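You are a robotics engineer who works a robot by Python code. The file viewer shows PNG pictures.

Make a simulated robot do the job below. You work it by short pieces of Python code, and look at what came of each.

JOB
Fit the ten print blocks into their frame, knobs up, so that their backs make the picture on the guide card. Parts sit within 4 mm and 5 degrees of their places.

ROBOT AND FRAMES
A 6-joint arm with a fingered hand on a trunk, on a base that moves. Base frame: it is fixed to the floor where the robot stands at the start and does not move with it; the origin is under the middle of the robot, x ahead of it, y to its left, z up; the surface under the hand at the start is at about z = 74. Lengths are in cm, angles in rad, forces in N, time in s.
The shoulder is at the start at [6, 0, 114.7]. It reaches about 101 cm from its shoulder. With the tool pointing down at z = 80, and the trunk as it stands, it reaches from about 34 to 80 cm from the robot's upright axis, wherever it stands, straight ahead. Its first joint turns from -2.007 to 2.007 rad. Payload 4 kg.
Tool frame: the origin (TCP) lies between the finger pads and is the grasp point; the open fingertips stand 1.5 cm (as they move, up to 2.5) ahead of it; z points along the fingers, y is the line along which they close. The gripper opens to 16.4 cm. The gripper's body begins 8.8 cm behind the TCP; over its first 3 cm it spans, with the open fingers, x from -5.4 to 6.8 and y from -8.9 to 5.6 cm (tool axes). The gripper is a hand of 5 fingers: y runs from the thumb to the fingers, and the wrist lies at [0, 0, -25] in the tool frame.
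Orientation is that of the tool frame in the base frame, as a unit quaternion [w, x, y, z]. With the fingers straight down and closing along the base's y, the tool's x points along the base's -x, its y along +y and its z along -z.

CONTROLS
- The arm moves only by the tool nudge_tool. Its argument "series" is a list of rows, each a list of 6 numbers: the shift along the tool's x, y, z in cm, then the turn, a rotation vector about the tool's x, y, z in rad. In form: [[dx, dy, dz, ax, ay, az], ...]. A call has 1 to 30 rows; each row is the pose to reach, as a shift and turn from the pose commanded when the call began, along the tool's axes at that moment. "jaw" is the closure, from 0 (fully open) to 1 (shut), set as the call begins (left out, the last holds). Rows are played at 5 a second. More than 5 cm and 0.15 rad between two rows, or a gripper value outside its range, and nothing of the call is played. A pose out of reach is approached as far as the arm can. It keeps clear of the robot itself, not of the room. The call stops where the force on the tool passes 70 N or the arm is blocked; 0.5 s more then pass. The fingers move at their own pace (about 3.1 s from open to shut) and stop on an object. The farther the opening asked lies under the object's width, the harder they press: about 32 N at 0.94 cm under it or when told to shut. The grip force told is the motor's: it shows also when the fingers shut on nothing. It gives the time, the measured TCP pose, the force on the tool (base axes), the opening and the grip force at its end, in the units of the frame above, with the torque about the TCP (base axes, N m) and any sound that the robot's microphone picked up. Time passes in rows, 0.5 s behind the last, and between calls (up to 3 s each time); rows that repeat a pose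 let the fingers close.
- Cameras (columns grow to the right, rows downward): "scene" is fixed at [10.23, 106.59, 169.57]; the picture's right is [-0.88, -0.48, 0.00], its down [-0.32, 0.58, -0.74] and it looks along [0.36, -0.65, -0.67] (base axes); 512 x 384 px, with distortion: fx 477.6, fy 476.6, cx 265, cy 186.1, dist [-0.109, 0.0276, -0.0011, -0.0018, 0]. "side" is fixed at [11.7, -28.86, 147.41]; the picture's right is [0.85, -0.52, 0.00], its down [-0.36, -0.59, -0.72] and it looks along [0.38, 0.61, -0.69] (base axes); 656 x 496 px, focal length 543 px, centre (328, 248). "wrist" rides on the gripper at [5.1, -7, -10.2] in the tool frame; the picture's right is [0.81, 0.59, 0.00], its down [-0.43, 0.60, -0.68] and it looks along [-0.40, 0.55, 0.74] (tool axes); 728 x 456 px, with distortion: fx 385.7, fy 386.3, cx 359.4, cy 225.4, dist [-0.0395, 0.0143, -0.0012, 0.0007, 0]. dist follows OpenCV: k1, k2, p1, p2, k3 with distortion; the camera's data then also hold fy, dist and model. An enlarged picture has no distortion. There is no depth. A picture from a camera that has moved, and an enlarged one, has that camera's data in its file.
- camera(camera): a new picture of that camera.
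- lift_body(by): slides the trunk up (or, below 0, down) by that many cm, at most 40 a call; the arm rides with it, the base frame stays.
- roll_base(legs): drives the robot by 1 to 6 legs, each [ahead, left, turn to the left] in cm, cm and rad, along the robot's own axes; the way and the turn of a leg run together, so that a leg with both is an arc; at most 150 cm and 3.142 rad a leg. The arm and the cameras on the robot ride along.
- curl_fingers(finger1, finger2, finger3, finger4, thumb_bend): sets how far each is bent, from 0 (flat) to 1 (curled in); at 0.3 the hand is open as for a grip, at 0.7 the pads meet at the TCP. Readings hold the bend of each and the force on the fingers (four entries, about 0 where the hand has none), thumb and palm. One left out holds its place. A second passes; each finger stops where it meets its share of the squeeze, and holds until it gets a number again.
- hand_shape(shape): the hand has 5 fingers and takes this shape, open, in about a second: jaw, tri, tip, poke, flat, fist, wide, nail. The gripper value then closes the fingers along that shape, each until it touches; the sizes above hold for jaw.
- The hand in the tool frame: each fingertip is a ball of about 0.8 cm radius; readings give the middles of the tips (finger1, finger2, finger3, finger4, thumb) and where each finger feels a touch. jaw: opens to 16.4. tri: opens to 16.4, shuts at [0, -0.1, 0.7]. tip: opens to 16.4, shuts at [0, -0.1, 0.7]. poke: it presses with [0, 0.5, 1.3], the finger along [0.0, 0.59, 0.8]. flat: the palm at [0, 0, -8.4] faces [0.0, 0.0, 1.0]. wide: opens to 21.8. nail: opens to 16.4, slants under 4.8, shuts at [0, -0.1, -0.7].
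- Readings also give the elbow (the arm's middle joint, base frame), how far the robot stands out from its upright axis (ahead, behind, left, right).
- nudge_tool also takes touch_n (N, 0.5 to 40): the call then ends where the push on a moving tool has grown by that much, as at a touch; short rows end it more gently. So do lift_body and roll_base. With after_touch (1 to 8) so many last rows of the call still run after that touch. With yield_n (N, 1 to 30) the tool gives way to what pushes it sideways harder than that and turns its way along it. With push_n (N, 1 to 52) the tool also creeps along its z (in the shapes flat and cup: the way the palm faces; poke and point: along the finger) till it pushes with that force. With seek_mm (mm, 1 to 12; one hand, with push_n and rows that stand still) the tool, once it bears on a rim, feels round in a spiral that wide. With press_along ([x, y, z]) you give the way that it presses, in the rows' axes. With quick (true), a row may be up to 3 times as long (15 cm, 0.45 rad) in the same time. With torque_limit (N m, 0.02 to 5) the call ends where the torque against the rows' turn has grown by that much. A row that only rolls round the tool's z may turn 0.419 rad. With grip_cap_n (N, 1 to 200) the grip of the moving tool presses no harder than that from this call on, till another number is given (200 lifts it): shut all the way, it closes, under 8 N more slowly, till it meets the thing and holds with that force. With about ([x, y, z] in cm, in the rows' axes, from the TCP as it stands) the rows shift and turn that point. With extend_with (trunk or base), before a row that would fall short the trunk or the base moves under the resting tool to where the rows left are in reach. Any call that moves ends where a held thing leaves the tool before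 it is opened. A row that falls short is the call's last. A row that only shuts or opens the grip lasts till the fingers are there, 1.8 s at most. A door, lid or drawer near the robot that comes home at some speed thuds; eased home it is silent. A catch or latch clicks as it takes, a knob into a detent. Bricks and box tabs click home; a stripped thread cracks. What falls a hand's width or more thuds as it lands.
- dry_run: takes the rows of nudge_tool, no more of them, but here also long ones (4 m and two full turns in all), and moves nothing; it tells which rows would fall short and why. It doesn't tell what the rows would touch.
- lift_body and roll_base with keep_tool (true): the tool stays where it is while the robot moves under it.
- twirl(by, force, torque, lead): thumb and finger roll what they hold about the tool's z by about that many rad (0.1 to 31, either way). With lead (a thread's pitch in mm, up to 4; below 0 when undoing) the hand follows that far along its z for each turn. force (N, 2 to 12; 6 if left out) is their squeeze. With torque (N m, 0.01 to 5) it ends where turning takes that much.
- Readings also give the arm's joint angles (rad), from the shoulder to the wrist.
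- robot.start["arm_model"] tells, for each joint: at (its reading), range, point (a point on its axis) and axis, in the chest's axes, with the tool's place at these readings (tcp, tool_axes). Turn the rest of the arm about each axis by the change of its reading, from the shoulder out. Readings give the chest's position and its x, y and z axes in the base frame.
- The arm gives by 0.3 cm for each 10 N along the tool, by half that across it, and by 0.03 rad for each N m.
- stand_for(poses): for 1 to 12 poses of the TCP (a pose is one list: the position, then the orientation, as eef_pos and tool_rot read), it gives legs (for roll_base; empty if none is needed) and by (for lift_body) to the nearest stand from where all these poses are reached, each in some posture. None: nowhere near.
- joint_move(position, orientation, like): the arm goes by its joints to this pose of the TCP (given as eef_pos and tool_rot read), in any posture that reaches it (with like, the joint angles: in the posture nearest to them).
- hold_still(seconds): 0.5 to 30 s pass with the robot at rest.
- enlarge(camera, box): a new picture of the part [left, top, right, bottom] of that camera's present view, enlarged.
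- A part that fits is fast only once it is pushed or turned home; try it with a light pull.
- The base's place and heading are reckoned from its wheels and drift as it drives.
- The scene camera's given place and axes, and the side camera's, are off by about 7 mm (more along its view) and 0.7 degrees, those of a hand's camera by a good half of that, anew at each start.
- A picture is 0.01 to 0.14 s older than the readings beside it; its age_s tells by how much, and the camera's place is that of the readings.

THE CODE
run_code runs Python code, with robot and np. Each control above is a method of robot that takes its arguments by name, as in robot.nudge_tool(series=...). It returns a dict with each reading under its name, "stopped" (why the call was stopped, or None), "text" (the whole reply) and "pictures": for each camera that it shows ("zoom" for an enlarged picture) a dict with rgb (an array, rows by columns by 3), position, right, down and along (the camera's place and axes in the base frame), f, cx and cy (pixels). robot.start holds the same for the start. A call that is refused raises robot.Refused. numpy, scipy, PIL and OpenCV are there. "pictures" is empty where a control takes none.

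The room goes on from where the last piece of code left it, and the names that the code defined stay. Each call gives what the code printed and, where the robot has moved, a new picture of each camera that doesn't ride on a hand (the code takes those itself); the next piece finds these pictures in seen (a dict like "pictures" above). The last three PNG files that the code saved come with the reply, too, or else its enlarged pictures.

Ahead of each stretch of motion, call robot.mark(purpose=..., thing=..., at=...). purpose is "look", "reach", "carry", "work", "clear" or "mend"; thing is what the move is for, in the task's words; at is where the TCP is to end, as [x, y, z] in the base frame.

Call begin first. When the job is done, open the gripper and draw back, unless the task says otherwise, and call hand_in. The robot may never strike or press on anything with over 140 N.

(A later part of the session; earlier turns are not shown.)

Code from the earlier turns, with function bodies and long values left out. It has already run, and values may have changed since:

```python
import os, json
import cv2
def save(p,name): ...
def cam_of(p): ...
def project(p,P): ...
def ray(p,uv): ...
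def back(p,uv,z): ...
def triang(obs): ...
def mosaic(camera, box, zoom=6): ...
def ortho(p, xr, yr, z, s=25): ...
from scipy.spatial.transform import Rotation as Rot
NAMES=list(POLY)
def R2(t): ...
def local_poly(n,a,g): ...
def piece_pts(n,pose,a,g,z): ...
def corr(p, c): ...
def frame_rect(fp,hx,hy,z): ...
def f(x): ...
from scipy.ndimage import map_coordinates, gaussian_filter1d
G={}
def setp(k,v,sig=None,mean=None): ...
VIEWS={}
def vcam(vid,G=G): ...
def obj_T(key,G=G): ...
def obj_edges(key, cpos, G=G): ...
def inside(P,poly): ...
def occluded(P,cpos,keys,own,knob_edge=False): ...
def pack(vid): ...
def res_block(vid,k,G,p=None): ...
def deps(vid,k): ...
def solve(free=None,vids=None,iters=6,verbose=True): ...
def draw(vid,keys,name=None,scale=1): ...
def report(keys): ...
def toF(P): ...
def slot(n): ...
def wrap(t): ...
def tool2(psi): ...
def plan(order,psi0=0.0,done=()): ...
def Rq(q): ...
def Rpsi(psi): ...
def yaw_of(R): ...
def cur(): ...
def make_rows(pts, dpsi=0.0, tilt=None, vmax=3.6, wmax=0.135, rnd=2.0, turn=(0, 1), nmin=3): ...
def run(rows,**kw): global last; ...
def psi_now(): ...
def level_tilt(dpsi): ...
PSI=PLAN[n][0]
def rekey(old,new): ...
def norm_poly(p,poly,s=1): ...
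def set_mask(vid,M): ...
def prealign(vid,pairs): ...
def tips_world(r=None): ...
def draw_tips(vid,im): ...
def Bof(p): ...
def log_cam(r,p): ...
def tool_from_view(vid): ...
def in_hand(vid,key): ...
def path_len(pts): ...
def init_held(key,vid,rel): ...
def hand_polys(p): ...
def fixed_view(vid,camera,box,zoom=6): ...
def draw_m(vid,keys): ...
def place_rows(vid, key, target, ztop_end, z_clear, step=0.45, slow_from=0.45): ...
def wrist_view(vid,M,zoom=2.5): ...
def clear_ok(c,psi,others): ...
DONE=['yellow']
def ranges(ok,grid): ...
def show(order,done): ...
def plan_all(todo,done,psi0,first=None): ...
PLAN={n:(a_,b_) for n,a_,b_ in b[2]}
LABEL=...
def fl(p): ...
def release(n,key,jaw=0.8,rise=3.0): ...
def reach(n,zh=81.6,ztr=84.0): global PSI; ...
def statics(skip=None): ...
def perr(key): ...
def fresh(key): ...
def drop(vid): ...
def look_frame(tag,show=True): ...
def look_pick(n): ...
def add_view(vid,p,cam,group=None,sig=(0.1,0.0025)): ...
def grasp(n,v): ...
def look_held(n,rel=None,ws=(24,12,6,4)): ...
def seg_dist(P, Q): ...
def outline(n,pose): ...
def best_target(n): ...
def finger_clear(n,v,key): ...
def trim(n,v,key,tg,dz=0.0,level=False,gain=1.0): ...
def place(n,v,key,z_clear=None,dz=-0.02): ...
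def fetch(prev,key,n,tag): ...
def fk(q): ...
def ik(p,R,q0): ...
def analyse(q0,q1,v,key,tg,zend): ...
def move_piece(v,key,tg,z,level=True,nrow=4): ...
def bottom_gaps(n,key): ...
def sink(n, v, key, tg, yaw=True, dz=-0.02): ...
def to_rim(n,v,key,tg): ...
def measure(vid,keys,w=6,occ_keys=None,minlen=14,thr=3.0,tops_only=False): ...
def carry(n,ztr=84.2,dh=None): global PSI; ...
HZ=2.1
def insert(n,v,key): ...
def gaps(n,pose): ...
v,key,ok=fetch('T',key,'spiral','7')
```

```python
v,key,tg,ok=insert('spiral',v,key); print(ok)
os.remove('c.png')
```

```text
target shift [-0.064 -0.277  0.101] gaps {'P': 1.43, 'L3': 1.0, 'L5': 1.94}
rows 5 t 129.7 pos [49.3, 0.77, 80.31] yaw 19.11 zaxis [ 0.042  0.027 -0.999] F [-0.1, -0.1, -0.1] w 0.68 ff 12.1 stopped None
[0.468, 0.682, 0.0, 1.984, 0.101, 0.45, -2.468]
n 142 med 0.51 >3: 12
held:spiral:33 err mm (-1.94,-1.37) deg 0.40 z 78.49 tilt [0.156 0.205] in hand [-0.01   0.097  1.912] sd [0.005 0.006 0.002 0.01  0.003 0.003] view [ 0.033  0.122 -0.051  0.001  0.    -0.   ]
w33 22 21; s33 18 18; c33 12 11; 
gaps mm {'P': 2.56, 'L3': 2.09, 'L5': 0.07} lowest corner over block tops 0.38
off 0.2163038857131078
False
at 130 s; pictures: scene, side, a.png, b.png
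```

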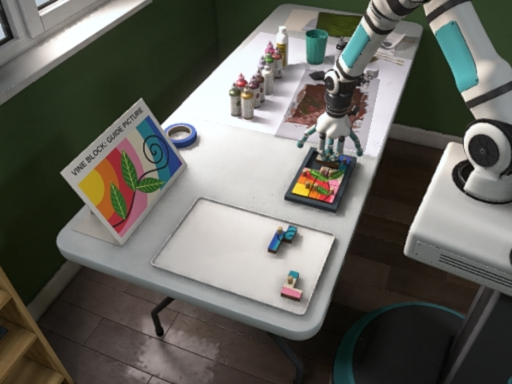

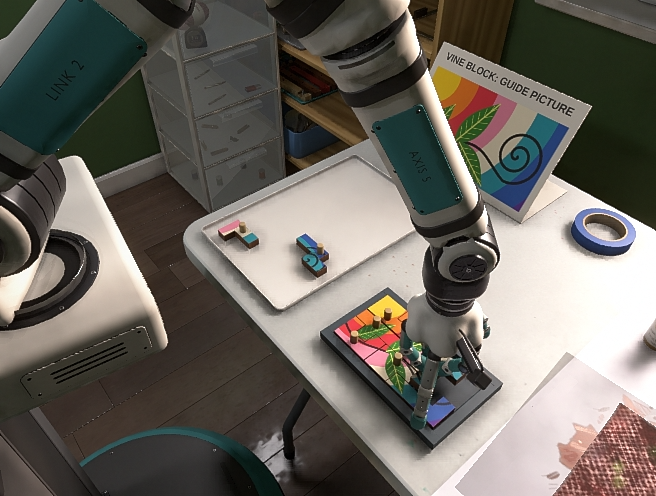

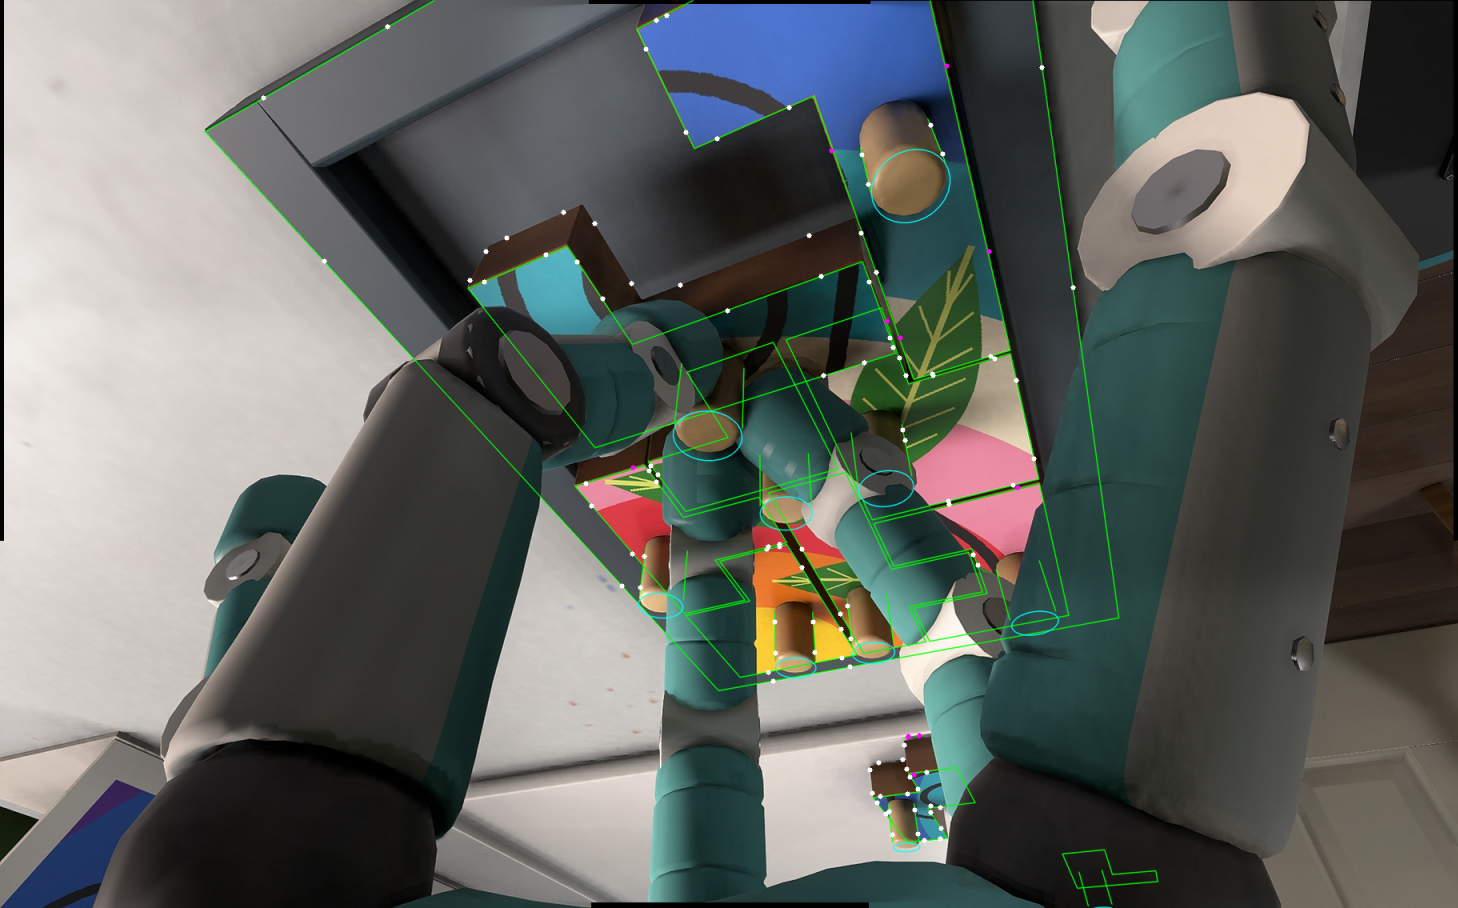

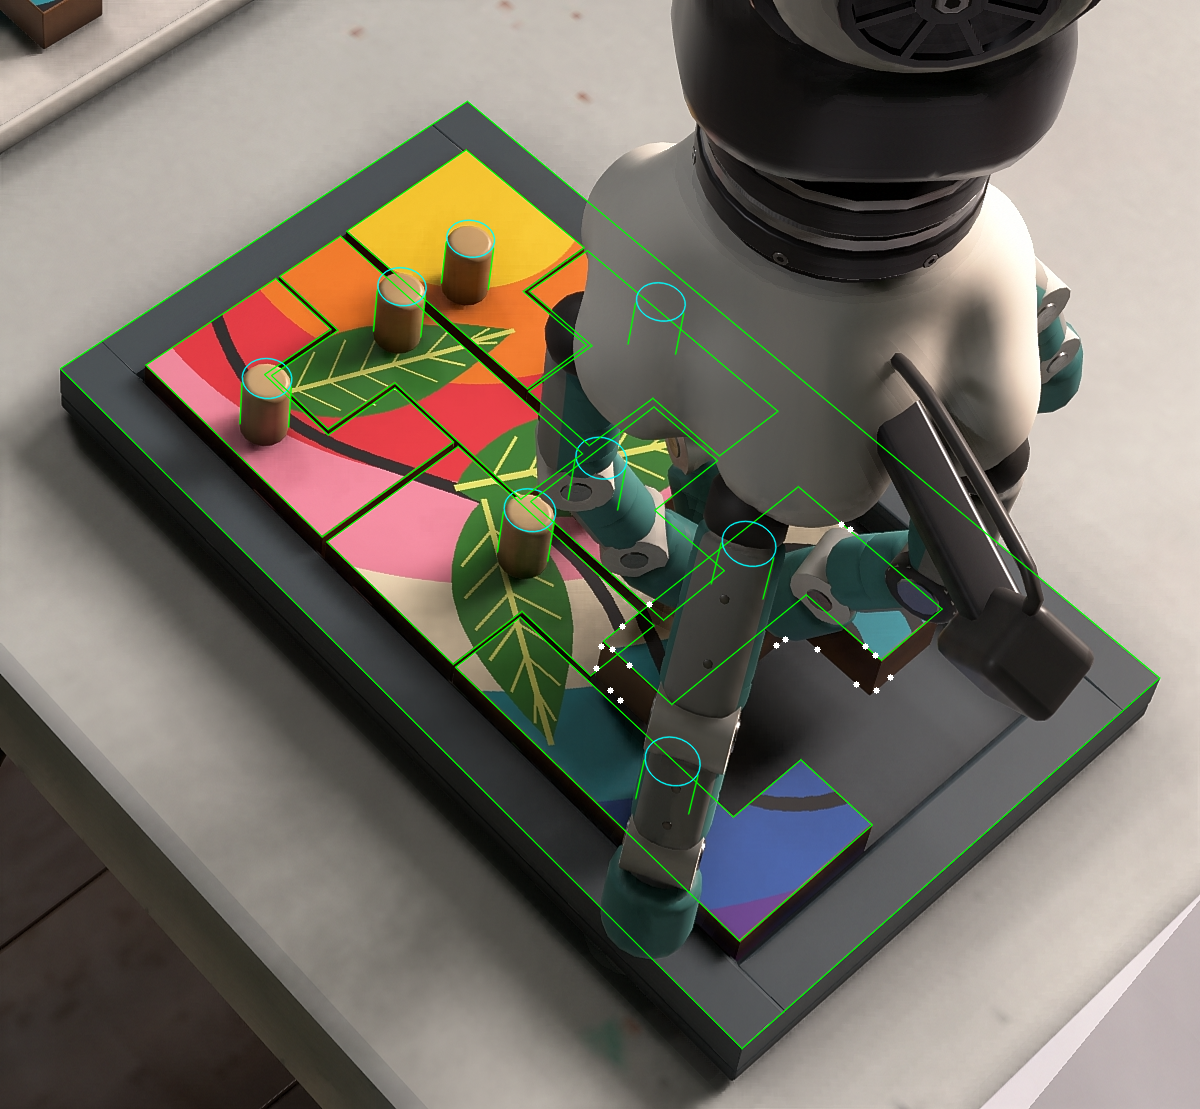

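```python
v,key,ok=sink('spiral',v,key,tg+[-0.025,-0.03,0],yaw=False); print(ok)
os.remove('c.png')
```

```text
rows 8 t 131.5 pos [49.56, 0.92, 78.43] yaw 19.11 zaxis [ 0.042  0.027 -0.999] F [-0.7, -0.2, 0.4] w 0.74 ff 12.2 stopped None
[0.463, 0.733, 0.0, 1.965, 0.108, 0.419, -2.47]
n 104 med 0.45 >3: 6
held:spiral:34 err mm (0.28,0.19) deg -0.07 z 76.52 tilt [0.464 0.503] in hand [-0.015  0.11   1.889] sd [0.005 0.008 0.003 0.012 0.006 0.005] view [ 0.041 -0.009  0.025 -0.001  0.    -0.001]
w34 10 9; s34 6 6; c34 6 6; 
gaps {'P': 0.87, 'L3': 0.51, 'pink': 1.1, 'N': 1.55, 'L5': 2.3}
False
at 132 s; pictures: scene, side, a.png, b.png
```

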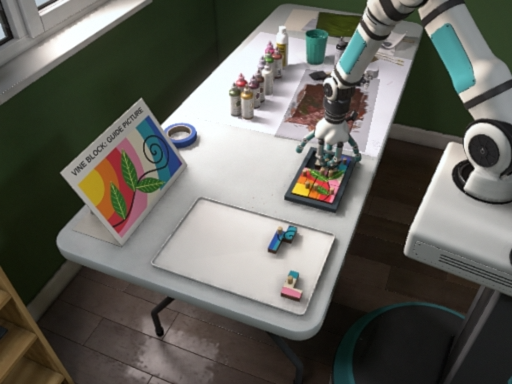

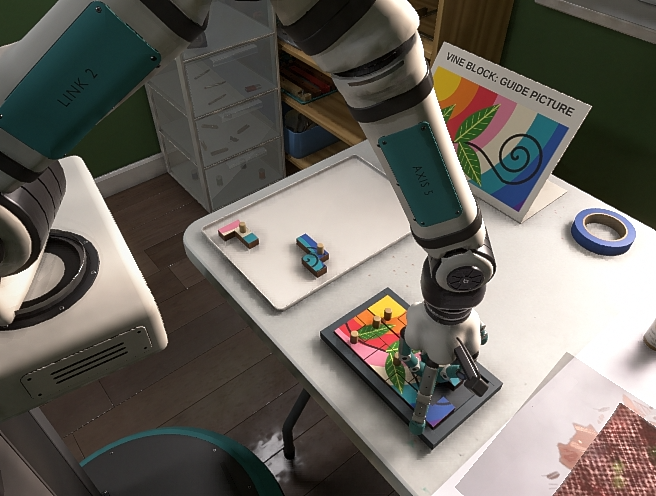

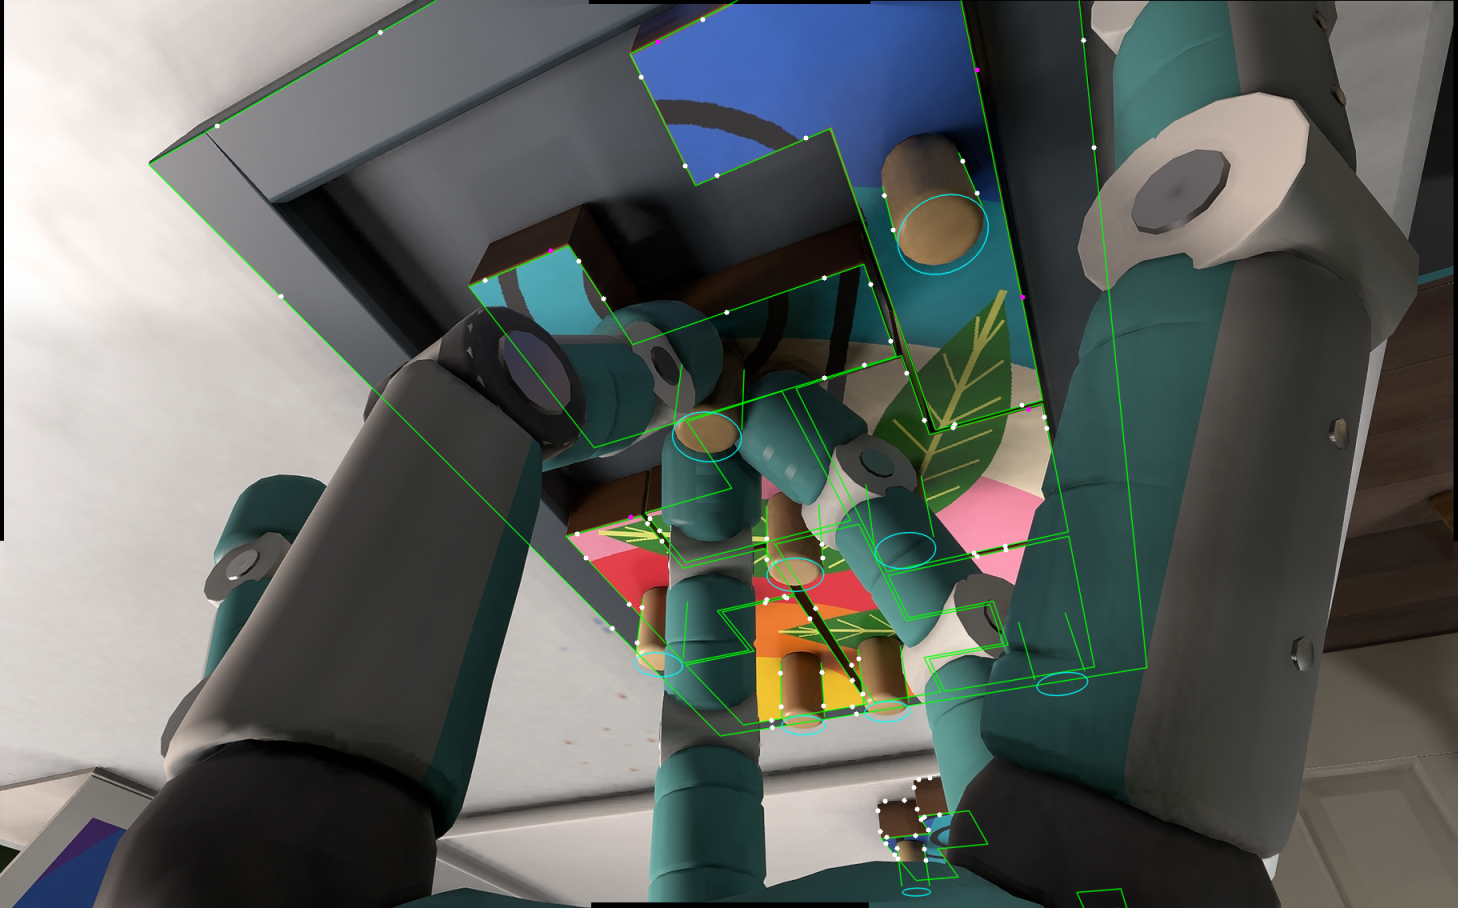

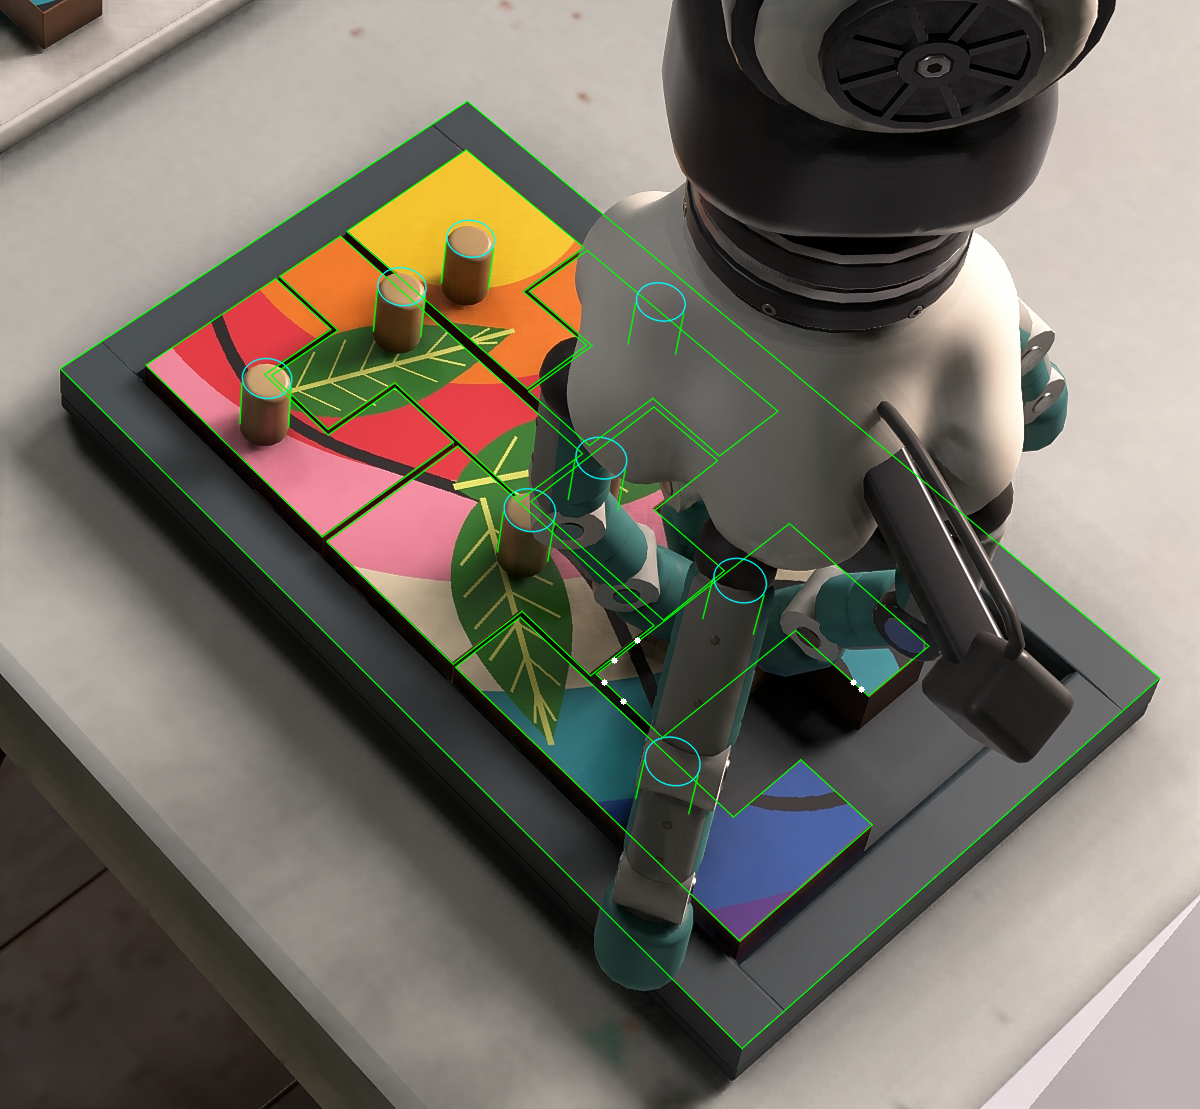

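```python
v,key,ok=fetch('spiral',key,'pink','8'); print(ok)
if key.startswith('held'): bottom_gaps('pink',key); tg=best_target('pink')
```

```text
rows 5 t 134.2 pos [49.66, 0.91, 81.39] yaw 19.11 zaxis [ 0.042  0.027 -0.999] F [-0.4, 1.0, -0.7] w 3.31 ff 0.1 stopped None
rows 14 t 137.4 pos [39.82, 45.58, 81.3] yaw 23.65 zaxis [ 0.005 -0.005 -1.   ] F [0.1, -0.9, 0.3] w 3.31 ff 0.0 stopped None
n 220 med 0.44 >3: 0
frame shift [0.001 0.001 0.   ] zp [76.483]
put:yellow err mm (0.55,0.22) deg 0.60
put:L5 err mm (-0.56,0.15) deg 0.30
put:P err mm (-0.70,0.13) deg 0.29
put:L3 err mm (0.58,0.24) deg 0.15
put:U err mm (-0.77,0.15) deg 0.00
put:Y err mm (-1.04,-0.01) deg -0.17
put:T err mm (0.58,0.76) deg 0.04
put:spiral err mm (0.32,-0.12) deg 0.32
n 58 med 0.44 >3: 0
tray:pink moved [ 0.004 -0.003 -0.002] obs 52 good 52 view [ 0.12   0.006 -0.114 -0.001 -0.002  0.001] tool [39.826 45.457 81.356]
pick check True
rows 4 t 138.5 pos [39.47, 45.46, 78.18] yaw 23.65 zaxis [ 0.005 -0.003 -1.   ] F [0.1, -1.2, 0.6] w 3.31 ff 0.1 stopped None
rows 1 t 140.0 pos [39.46, 45.45, 78.14] yaw 23.65 zaxis [ 0.005 -0.003 -1.   ] F [0.1, 0.2, -0.3] w 0.67 ff 8.4 stopped None
[[10.92, -3.47, -0.75], [0.69, 0.86, 0.69], [-0.76, 0.98, 0.66], [-11.11, -3.6, -0.87], [-0.02, -1.23, 0.66]] [0.0, 4.2, 5.1, 0.1, 7.3, 0.0]
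grip True
rows 16 t 143.7 pos [54.21, 1.74, 82.35] yaw 23.18 zaxis [ 0.001  0.004 -1.   ] F [-0.3, 0.6, 0.2] w 0.68 ff 11.8 stopped None
[[9.73, -3.22, 0.17], [0.63, 0.94, 0.61], [-0.8, 1.03, 0.85], [-8.96, -2.86, 0.54], [-0.03, -1.07, 0.58]] [0.0, 5.8, 8.8, 0.0, 12.0, 0.0] [0.391, 0.717, 0.0, 1.829, 0.007, 0.595, -2.377]
n 136 med 0.61 >3: 10
held:pink:36 err mm (0.34,-0.43) deg -1.83 z 80.26 tilt [-2.333  2.427] in hand [-0.117  0.033  2.126] sd [0.006 0.006 0.002 0.012 0.003 0.003] view [-0.032  0.008 -0.068  0.002  0.001 -0.001]
w36 24 24; s36 22 22; c36 14 11; 
tips to nearest knob [ 3.927  3.759  5.179 11.802  5.072] tip bottoms over block tops [0.522 0.693 0.536 1.213 0.712]
True
gaps mm {'wall': -0.16, 'T': 2.22, 'L3': 0.75, 'spiral': -0.63} lowest corner over block tops 1.99
target shift [ 0.329  0.176 -0.032] gaps {'wall': 0.94, 'T': 2.02, 'L3': 1.09, 'spiral': 1.22}
at 144 s; pictures: scene, side, a.png, b.png, c.png
```

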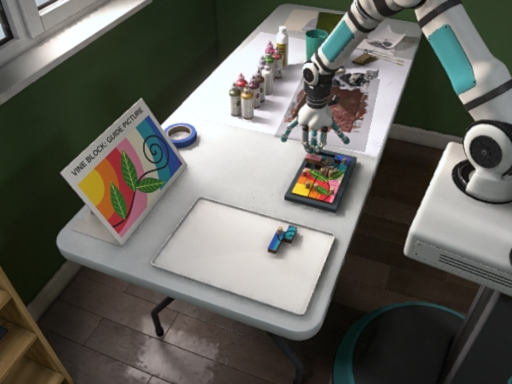

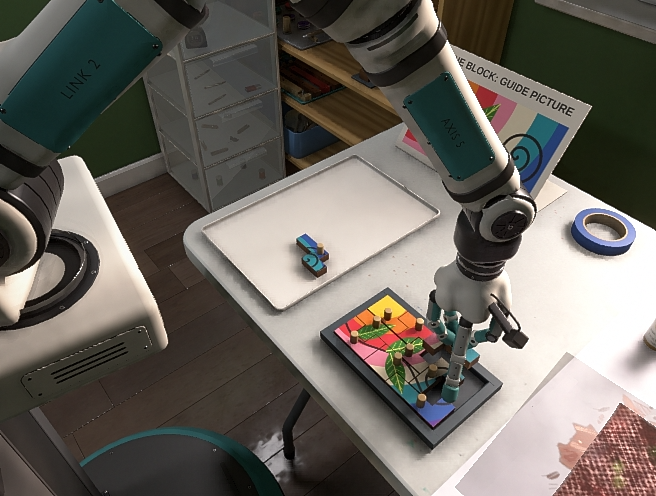

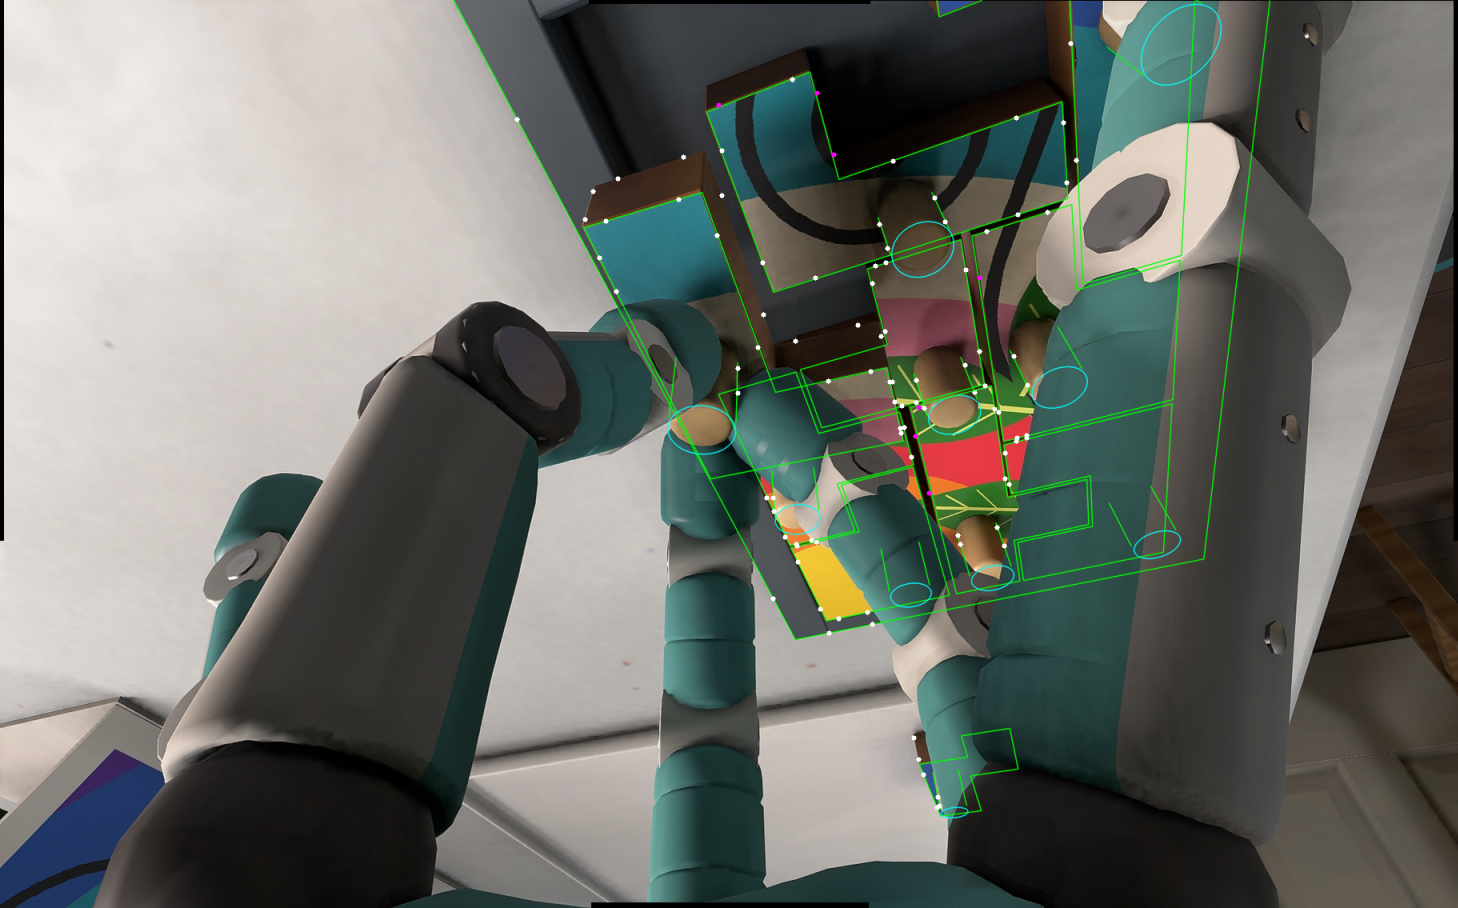

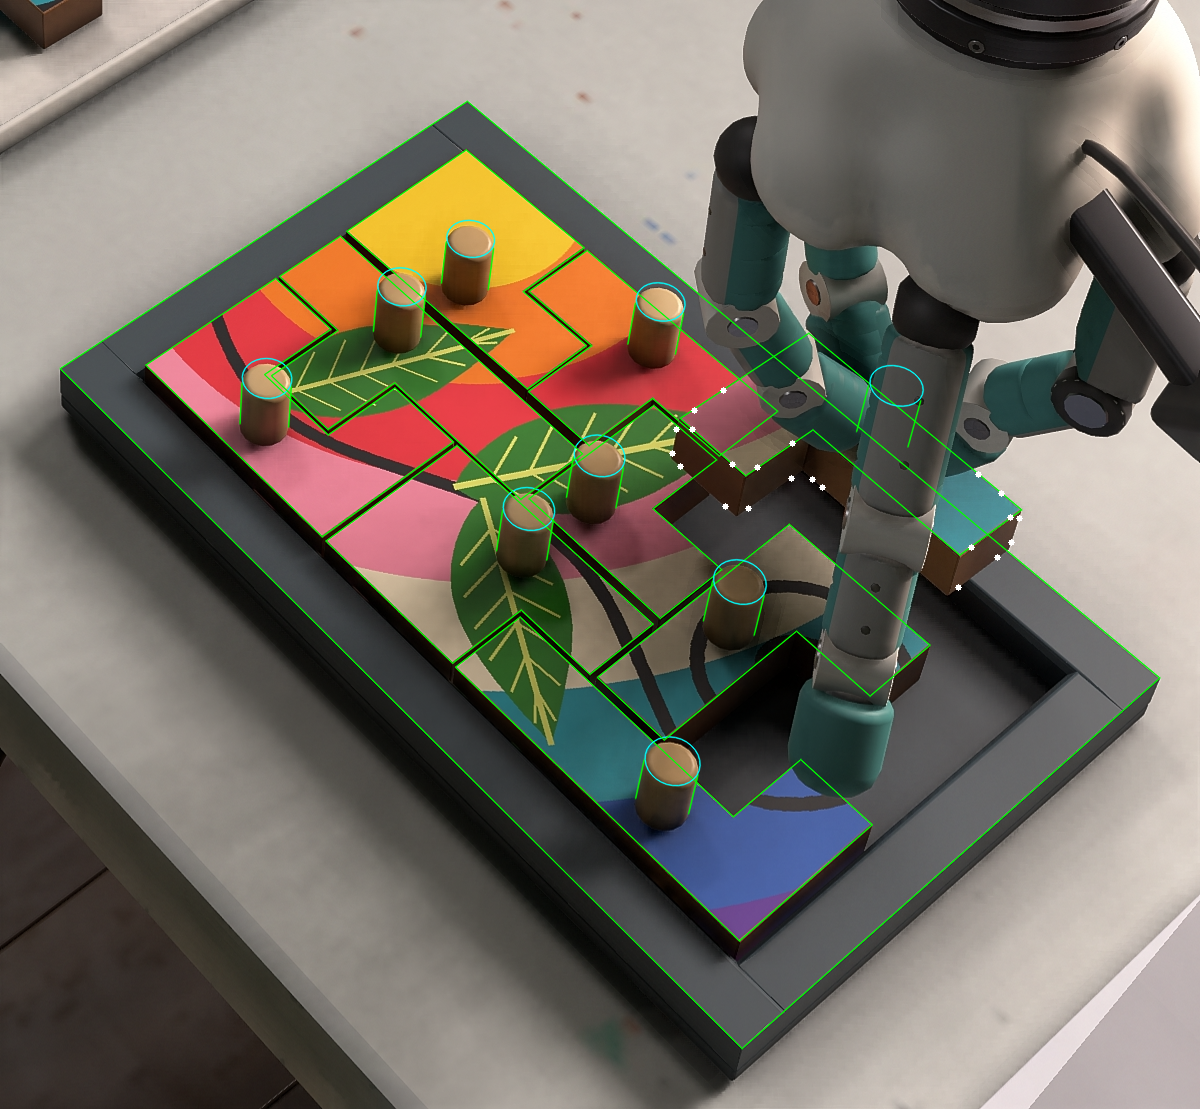

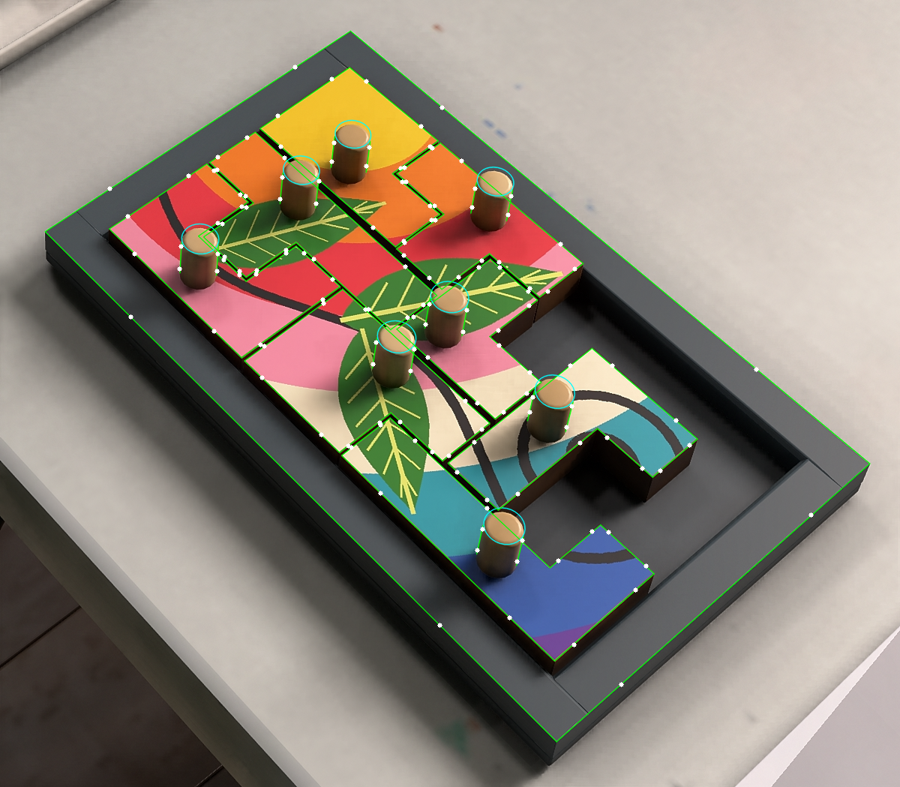

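```python
v,key,tg,ok=insert('pink',v,key); print(ok)
os.remove('c.png')
```

```text
target shift [ 0.329  0.176 -0.032] gaps {'wall': 0.94, 'T': 2.02, 'L3': 1.09, 'spiral': 1.22}
rows 5 t 145.1 pos [54.39, 1.69, 80.34] yaw 24.60 zaxis [ 0.035  0.046 -0.998] F [-0.2, 0.0, -1.1] w 0.69 ff 11.9 stopped None
[0.415, 0.756, 0.0, 1.827, 0.11, 0.545, -2.513]
n 128 med 0.64 >3: 7
held:pink:37 err mm (2.05,0.66) deg -0.56 z 78.33 tilt [0.206 0.398] in hand [-0.114  0.001  2.066] sd [0.005 0.006 0.002 0.011 0.003 0.003] view [ 0.106 -0.011 -0.027 -0.001 -0.002 -0.002]
w37 24 24; s37 22 22; c37 16 16; 
gaps mm {'wall': -1.09, 'T': 1.3, 'L3': 0.61, 'spiral': 2.12} lowest corner over block tops 0.22
off 0.1709506892956485
False
at 145 s; pictures: scene, side, a.png, b.png
```

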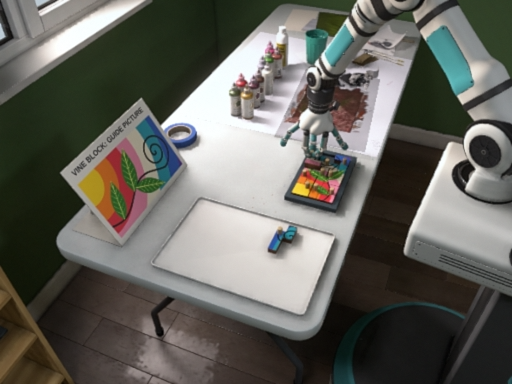

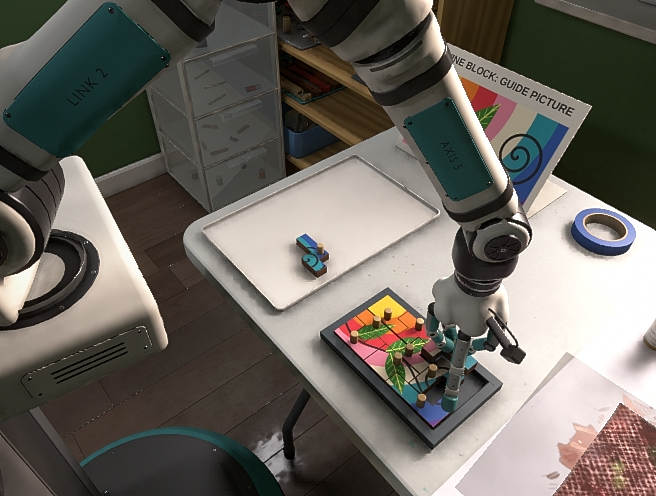

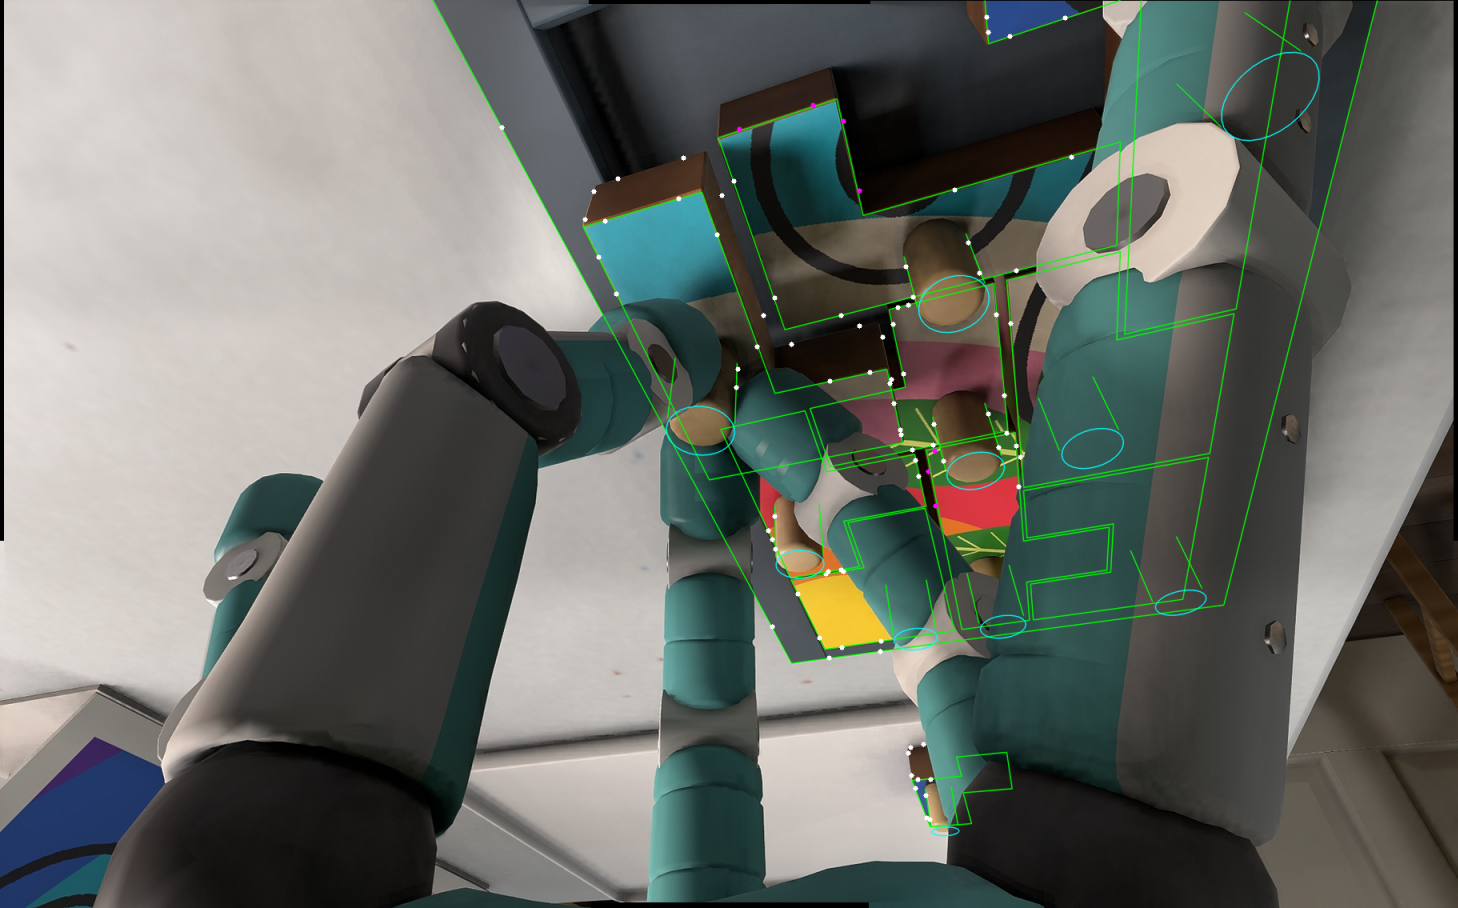

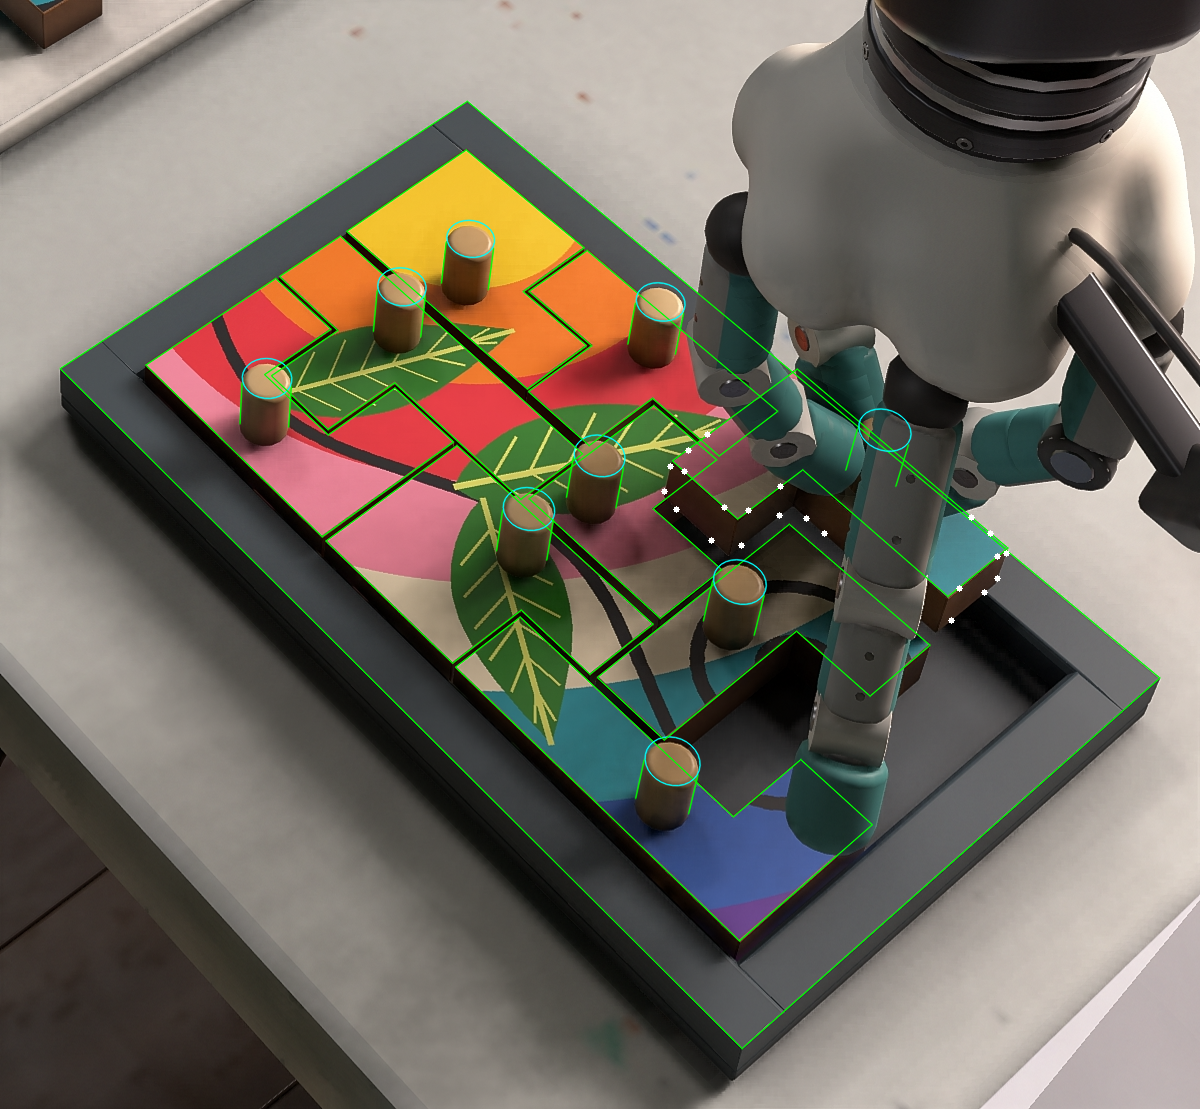

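```python
def slant(n,v,key,tg,path,dyaw):
    # path: (height of the underside over the block tops, offsets along the frame's x and y in cm from tg)
    t,R=tool_from_view(v); Ro,to=obj_T(key); zp=G['zp'][0]; b=to-Ro[:,2]*1.6; rv=np.array([0,0,dyaw]); rows=[]
    for h_,ox,oy in path:
        pb=np.r_[tg[:2]+R2(G['frame'][2])@np.array([ox,oy]),zp+h_]
        rows.append(fl(np.r_[R.T@(pb+Rot.from_rotvec(rv).as_matrix()@(t-b)-t),R.T@rv]))
    rel=in_hand(v,key); r=run(rows,touch_n=3.5); print(r['joint angles'])
    v2,key2=look_held(n,rel,ws=(12,6,4))
    print('gaps',{m:round(float(x.min())*10,2) for m,x in gaps(n,G[key2][:3]).items() if x.min()<0.4})
    return v2,key2
v,key=slant('pink',v,key,tg,[(0.16,0.07,0),(-0.1,0.05,0),(-0.3,-0.025,0),(-0.65,-0.03,0),(-1.05,-0.02,0),(-1.35,-0.01,0),(-1.5,-0.01,0),(-1.62,-0.01,0)],np.radians(0.4))
os.remove('c.png')
```

```text
rows 8 t 147.0 pos [54.16, 1.53, 78.6] yaw 25.07 zaxis [ 0.036  0.043 -0.998] F [0.1, -0.6, 1.5] w 0.7 ff 12.0 stopped None
[0.419, 0.796, 0.0, 1.815, 0.113, 0.518, -2.531]
n 98 med 0.74 >3: 9
held:pink:38 err mm (0.61,-0.59) deg -0.36 z 76.50 tilt [0.026 0.218] in hand [-0.117 -0.017  2.066] sd [0.005 0.009 0.002 0.013 0.006 0.005] view [-0.034  0.069 -0.041  0.001 -0.001  0.   ]
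w38 12 11; s38 10 10; c38 8 8; 
gaps {'wall': 0.48, 'T': 2.67, 'L3': 1.43, 'spiral': 0.81, 'N': 0.75}
at 147 s; pictures: scene, side, a.png, b.png
```

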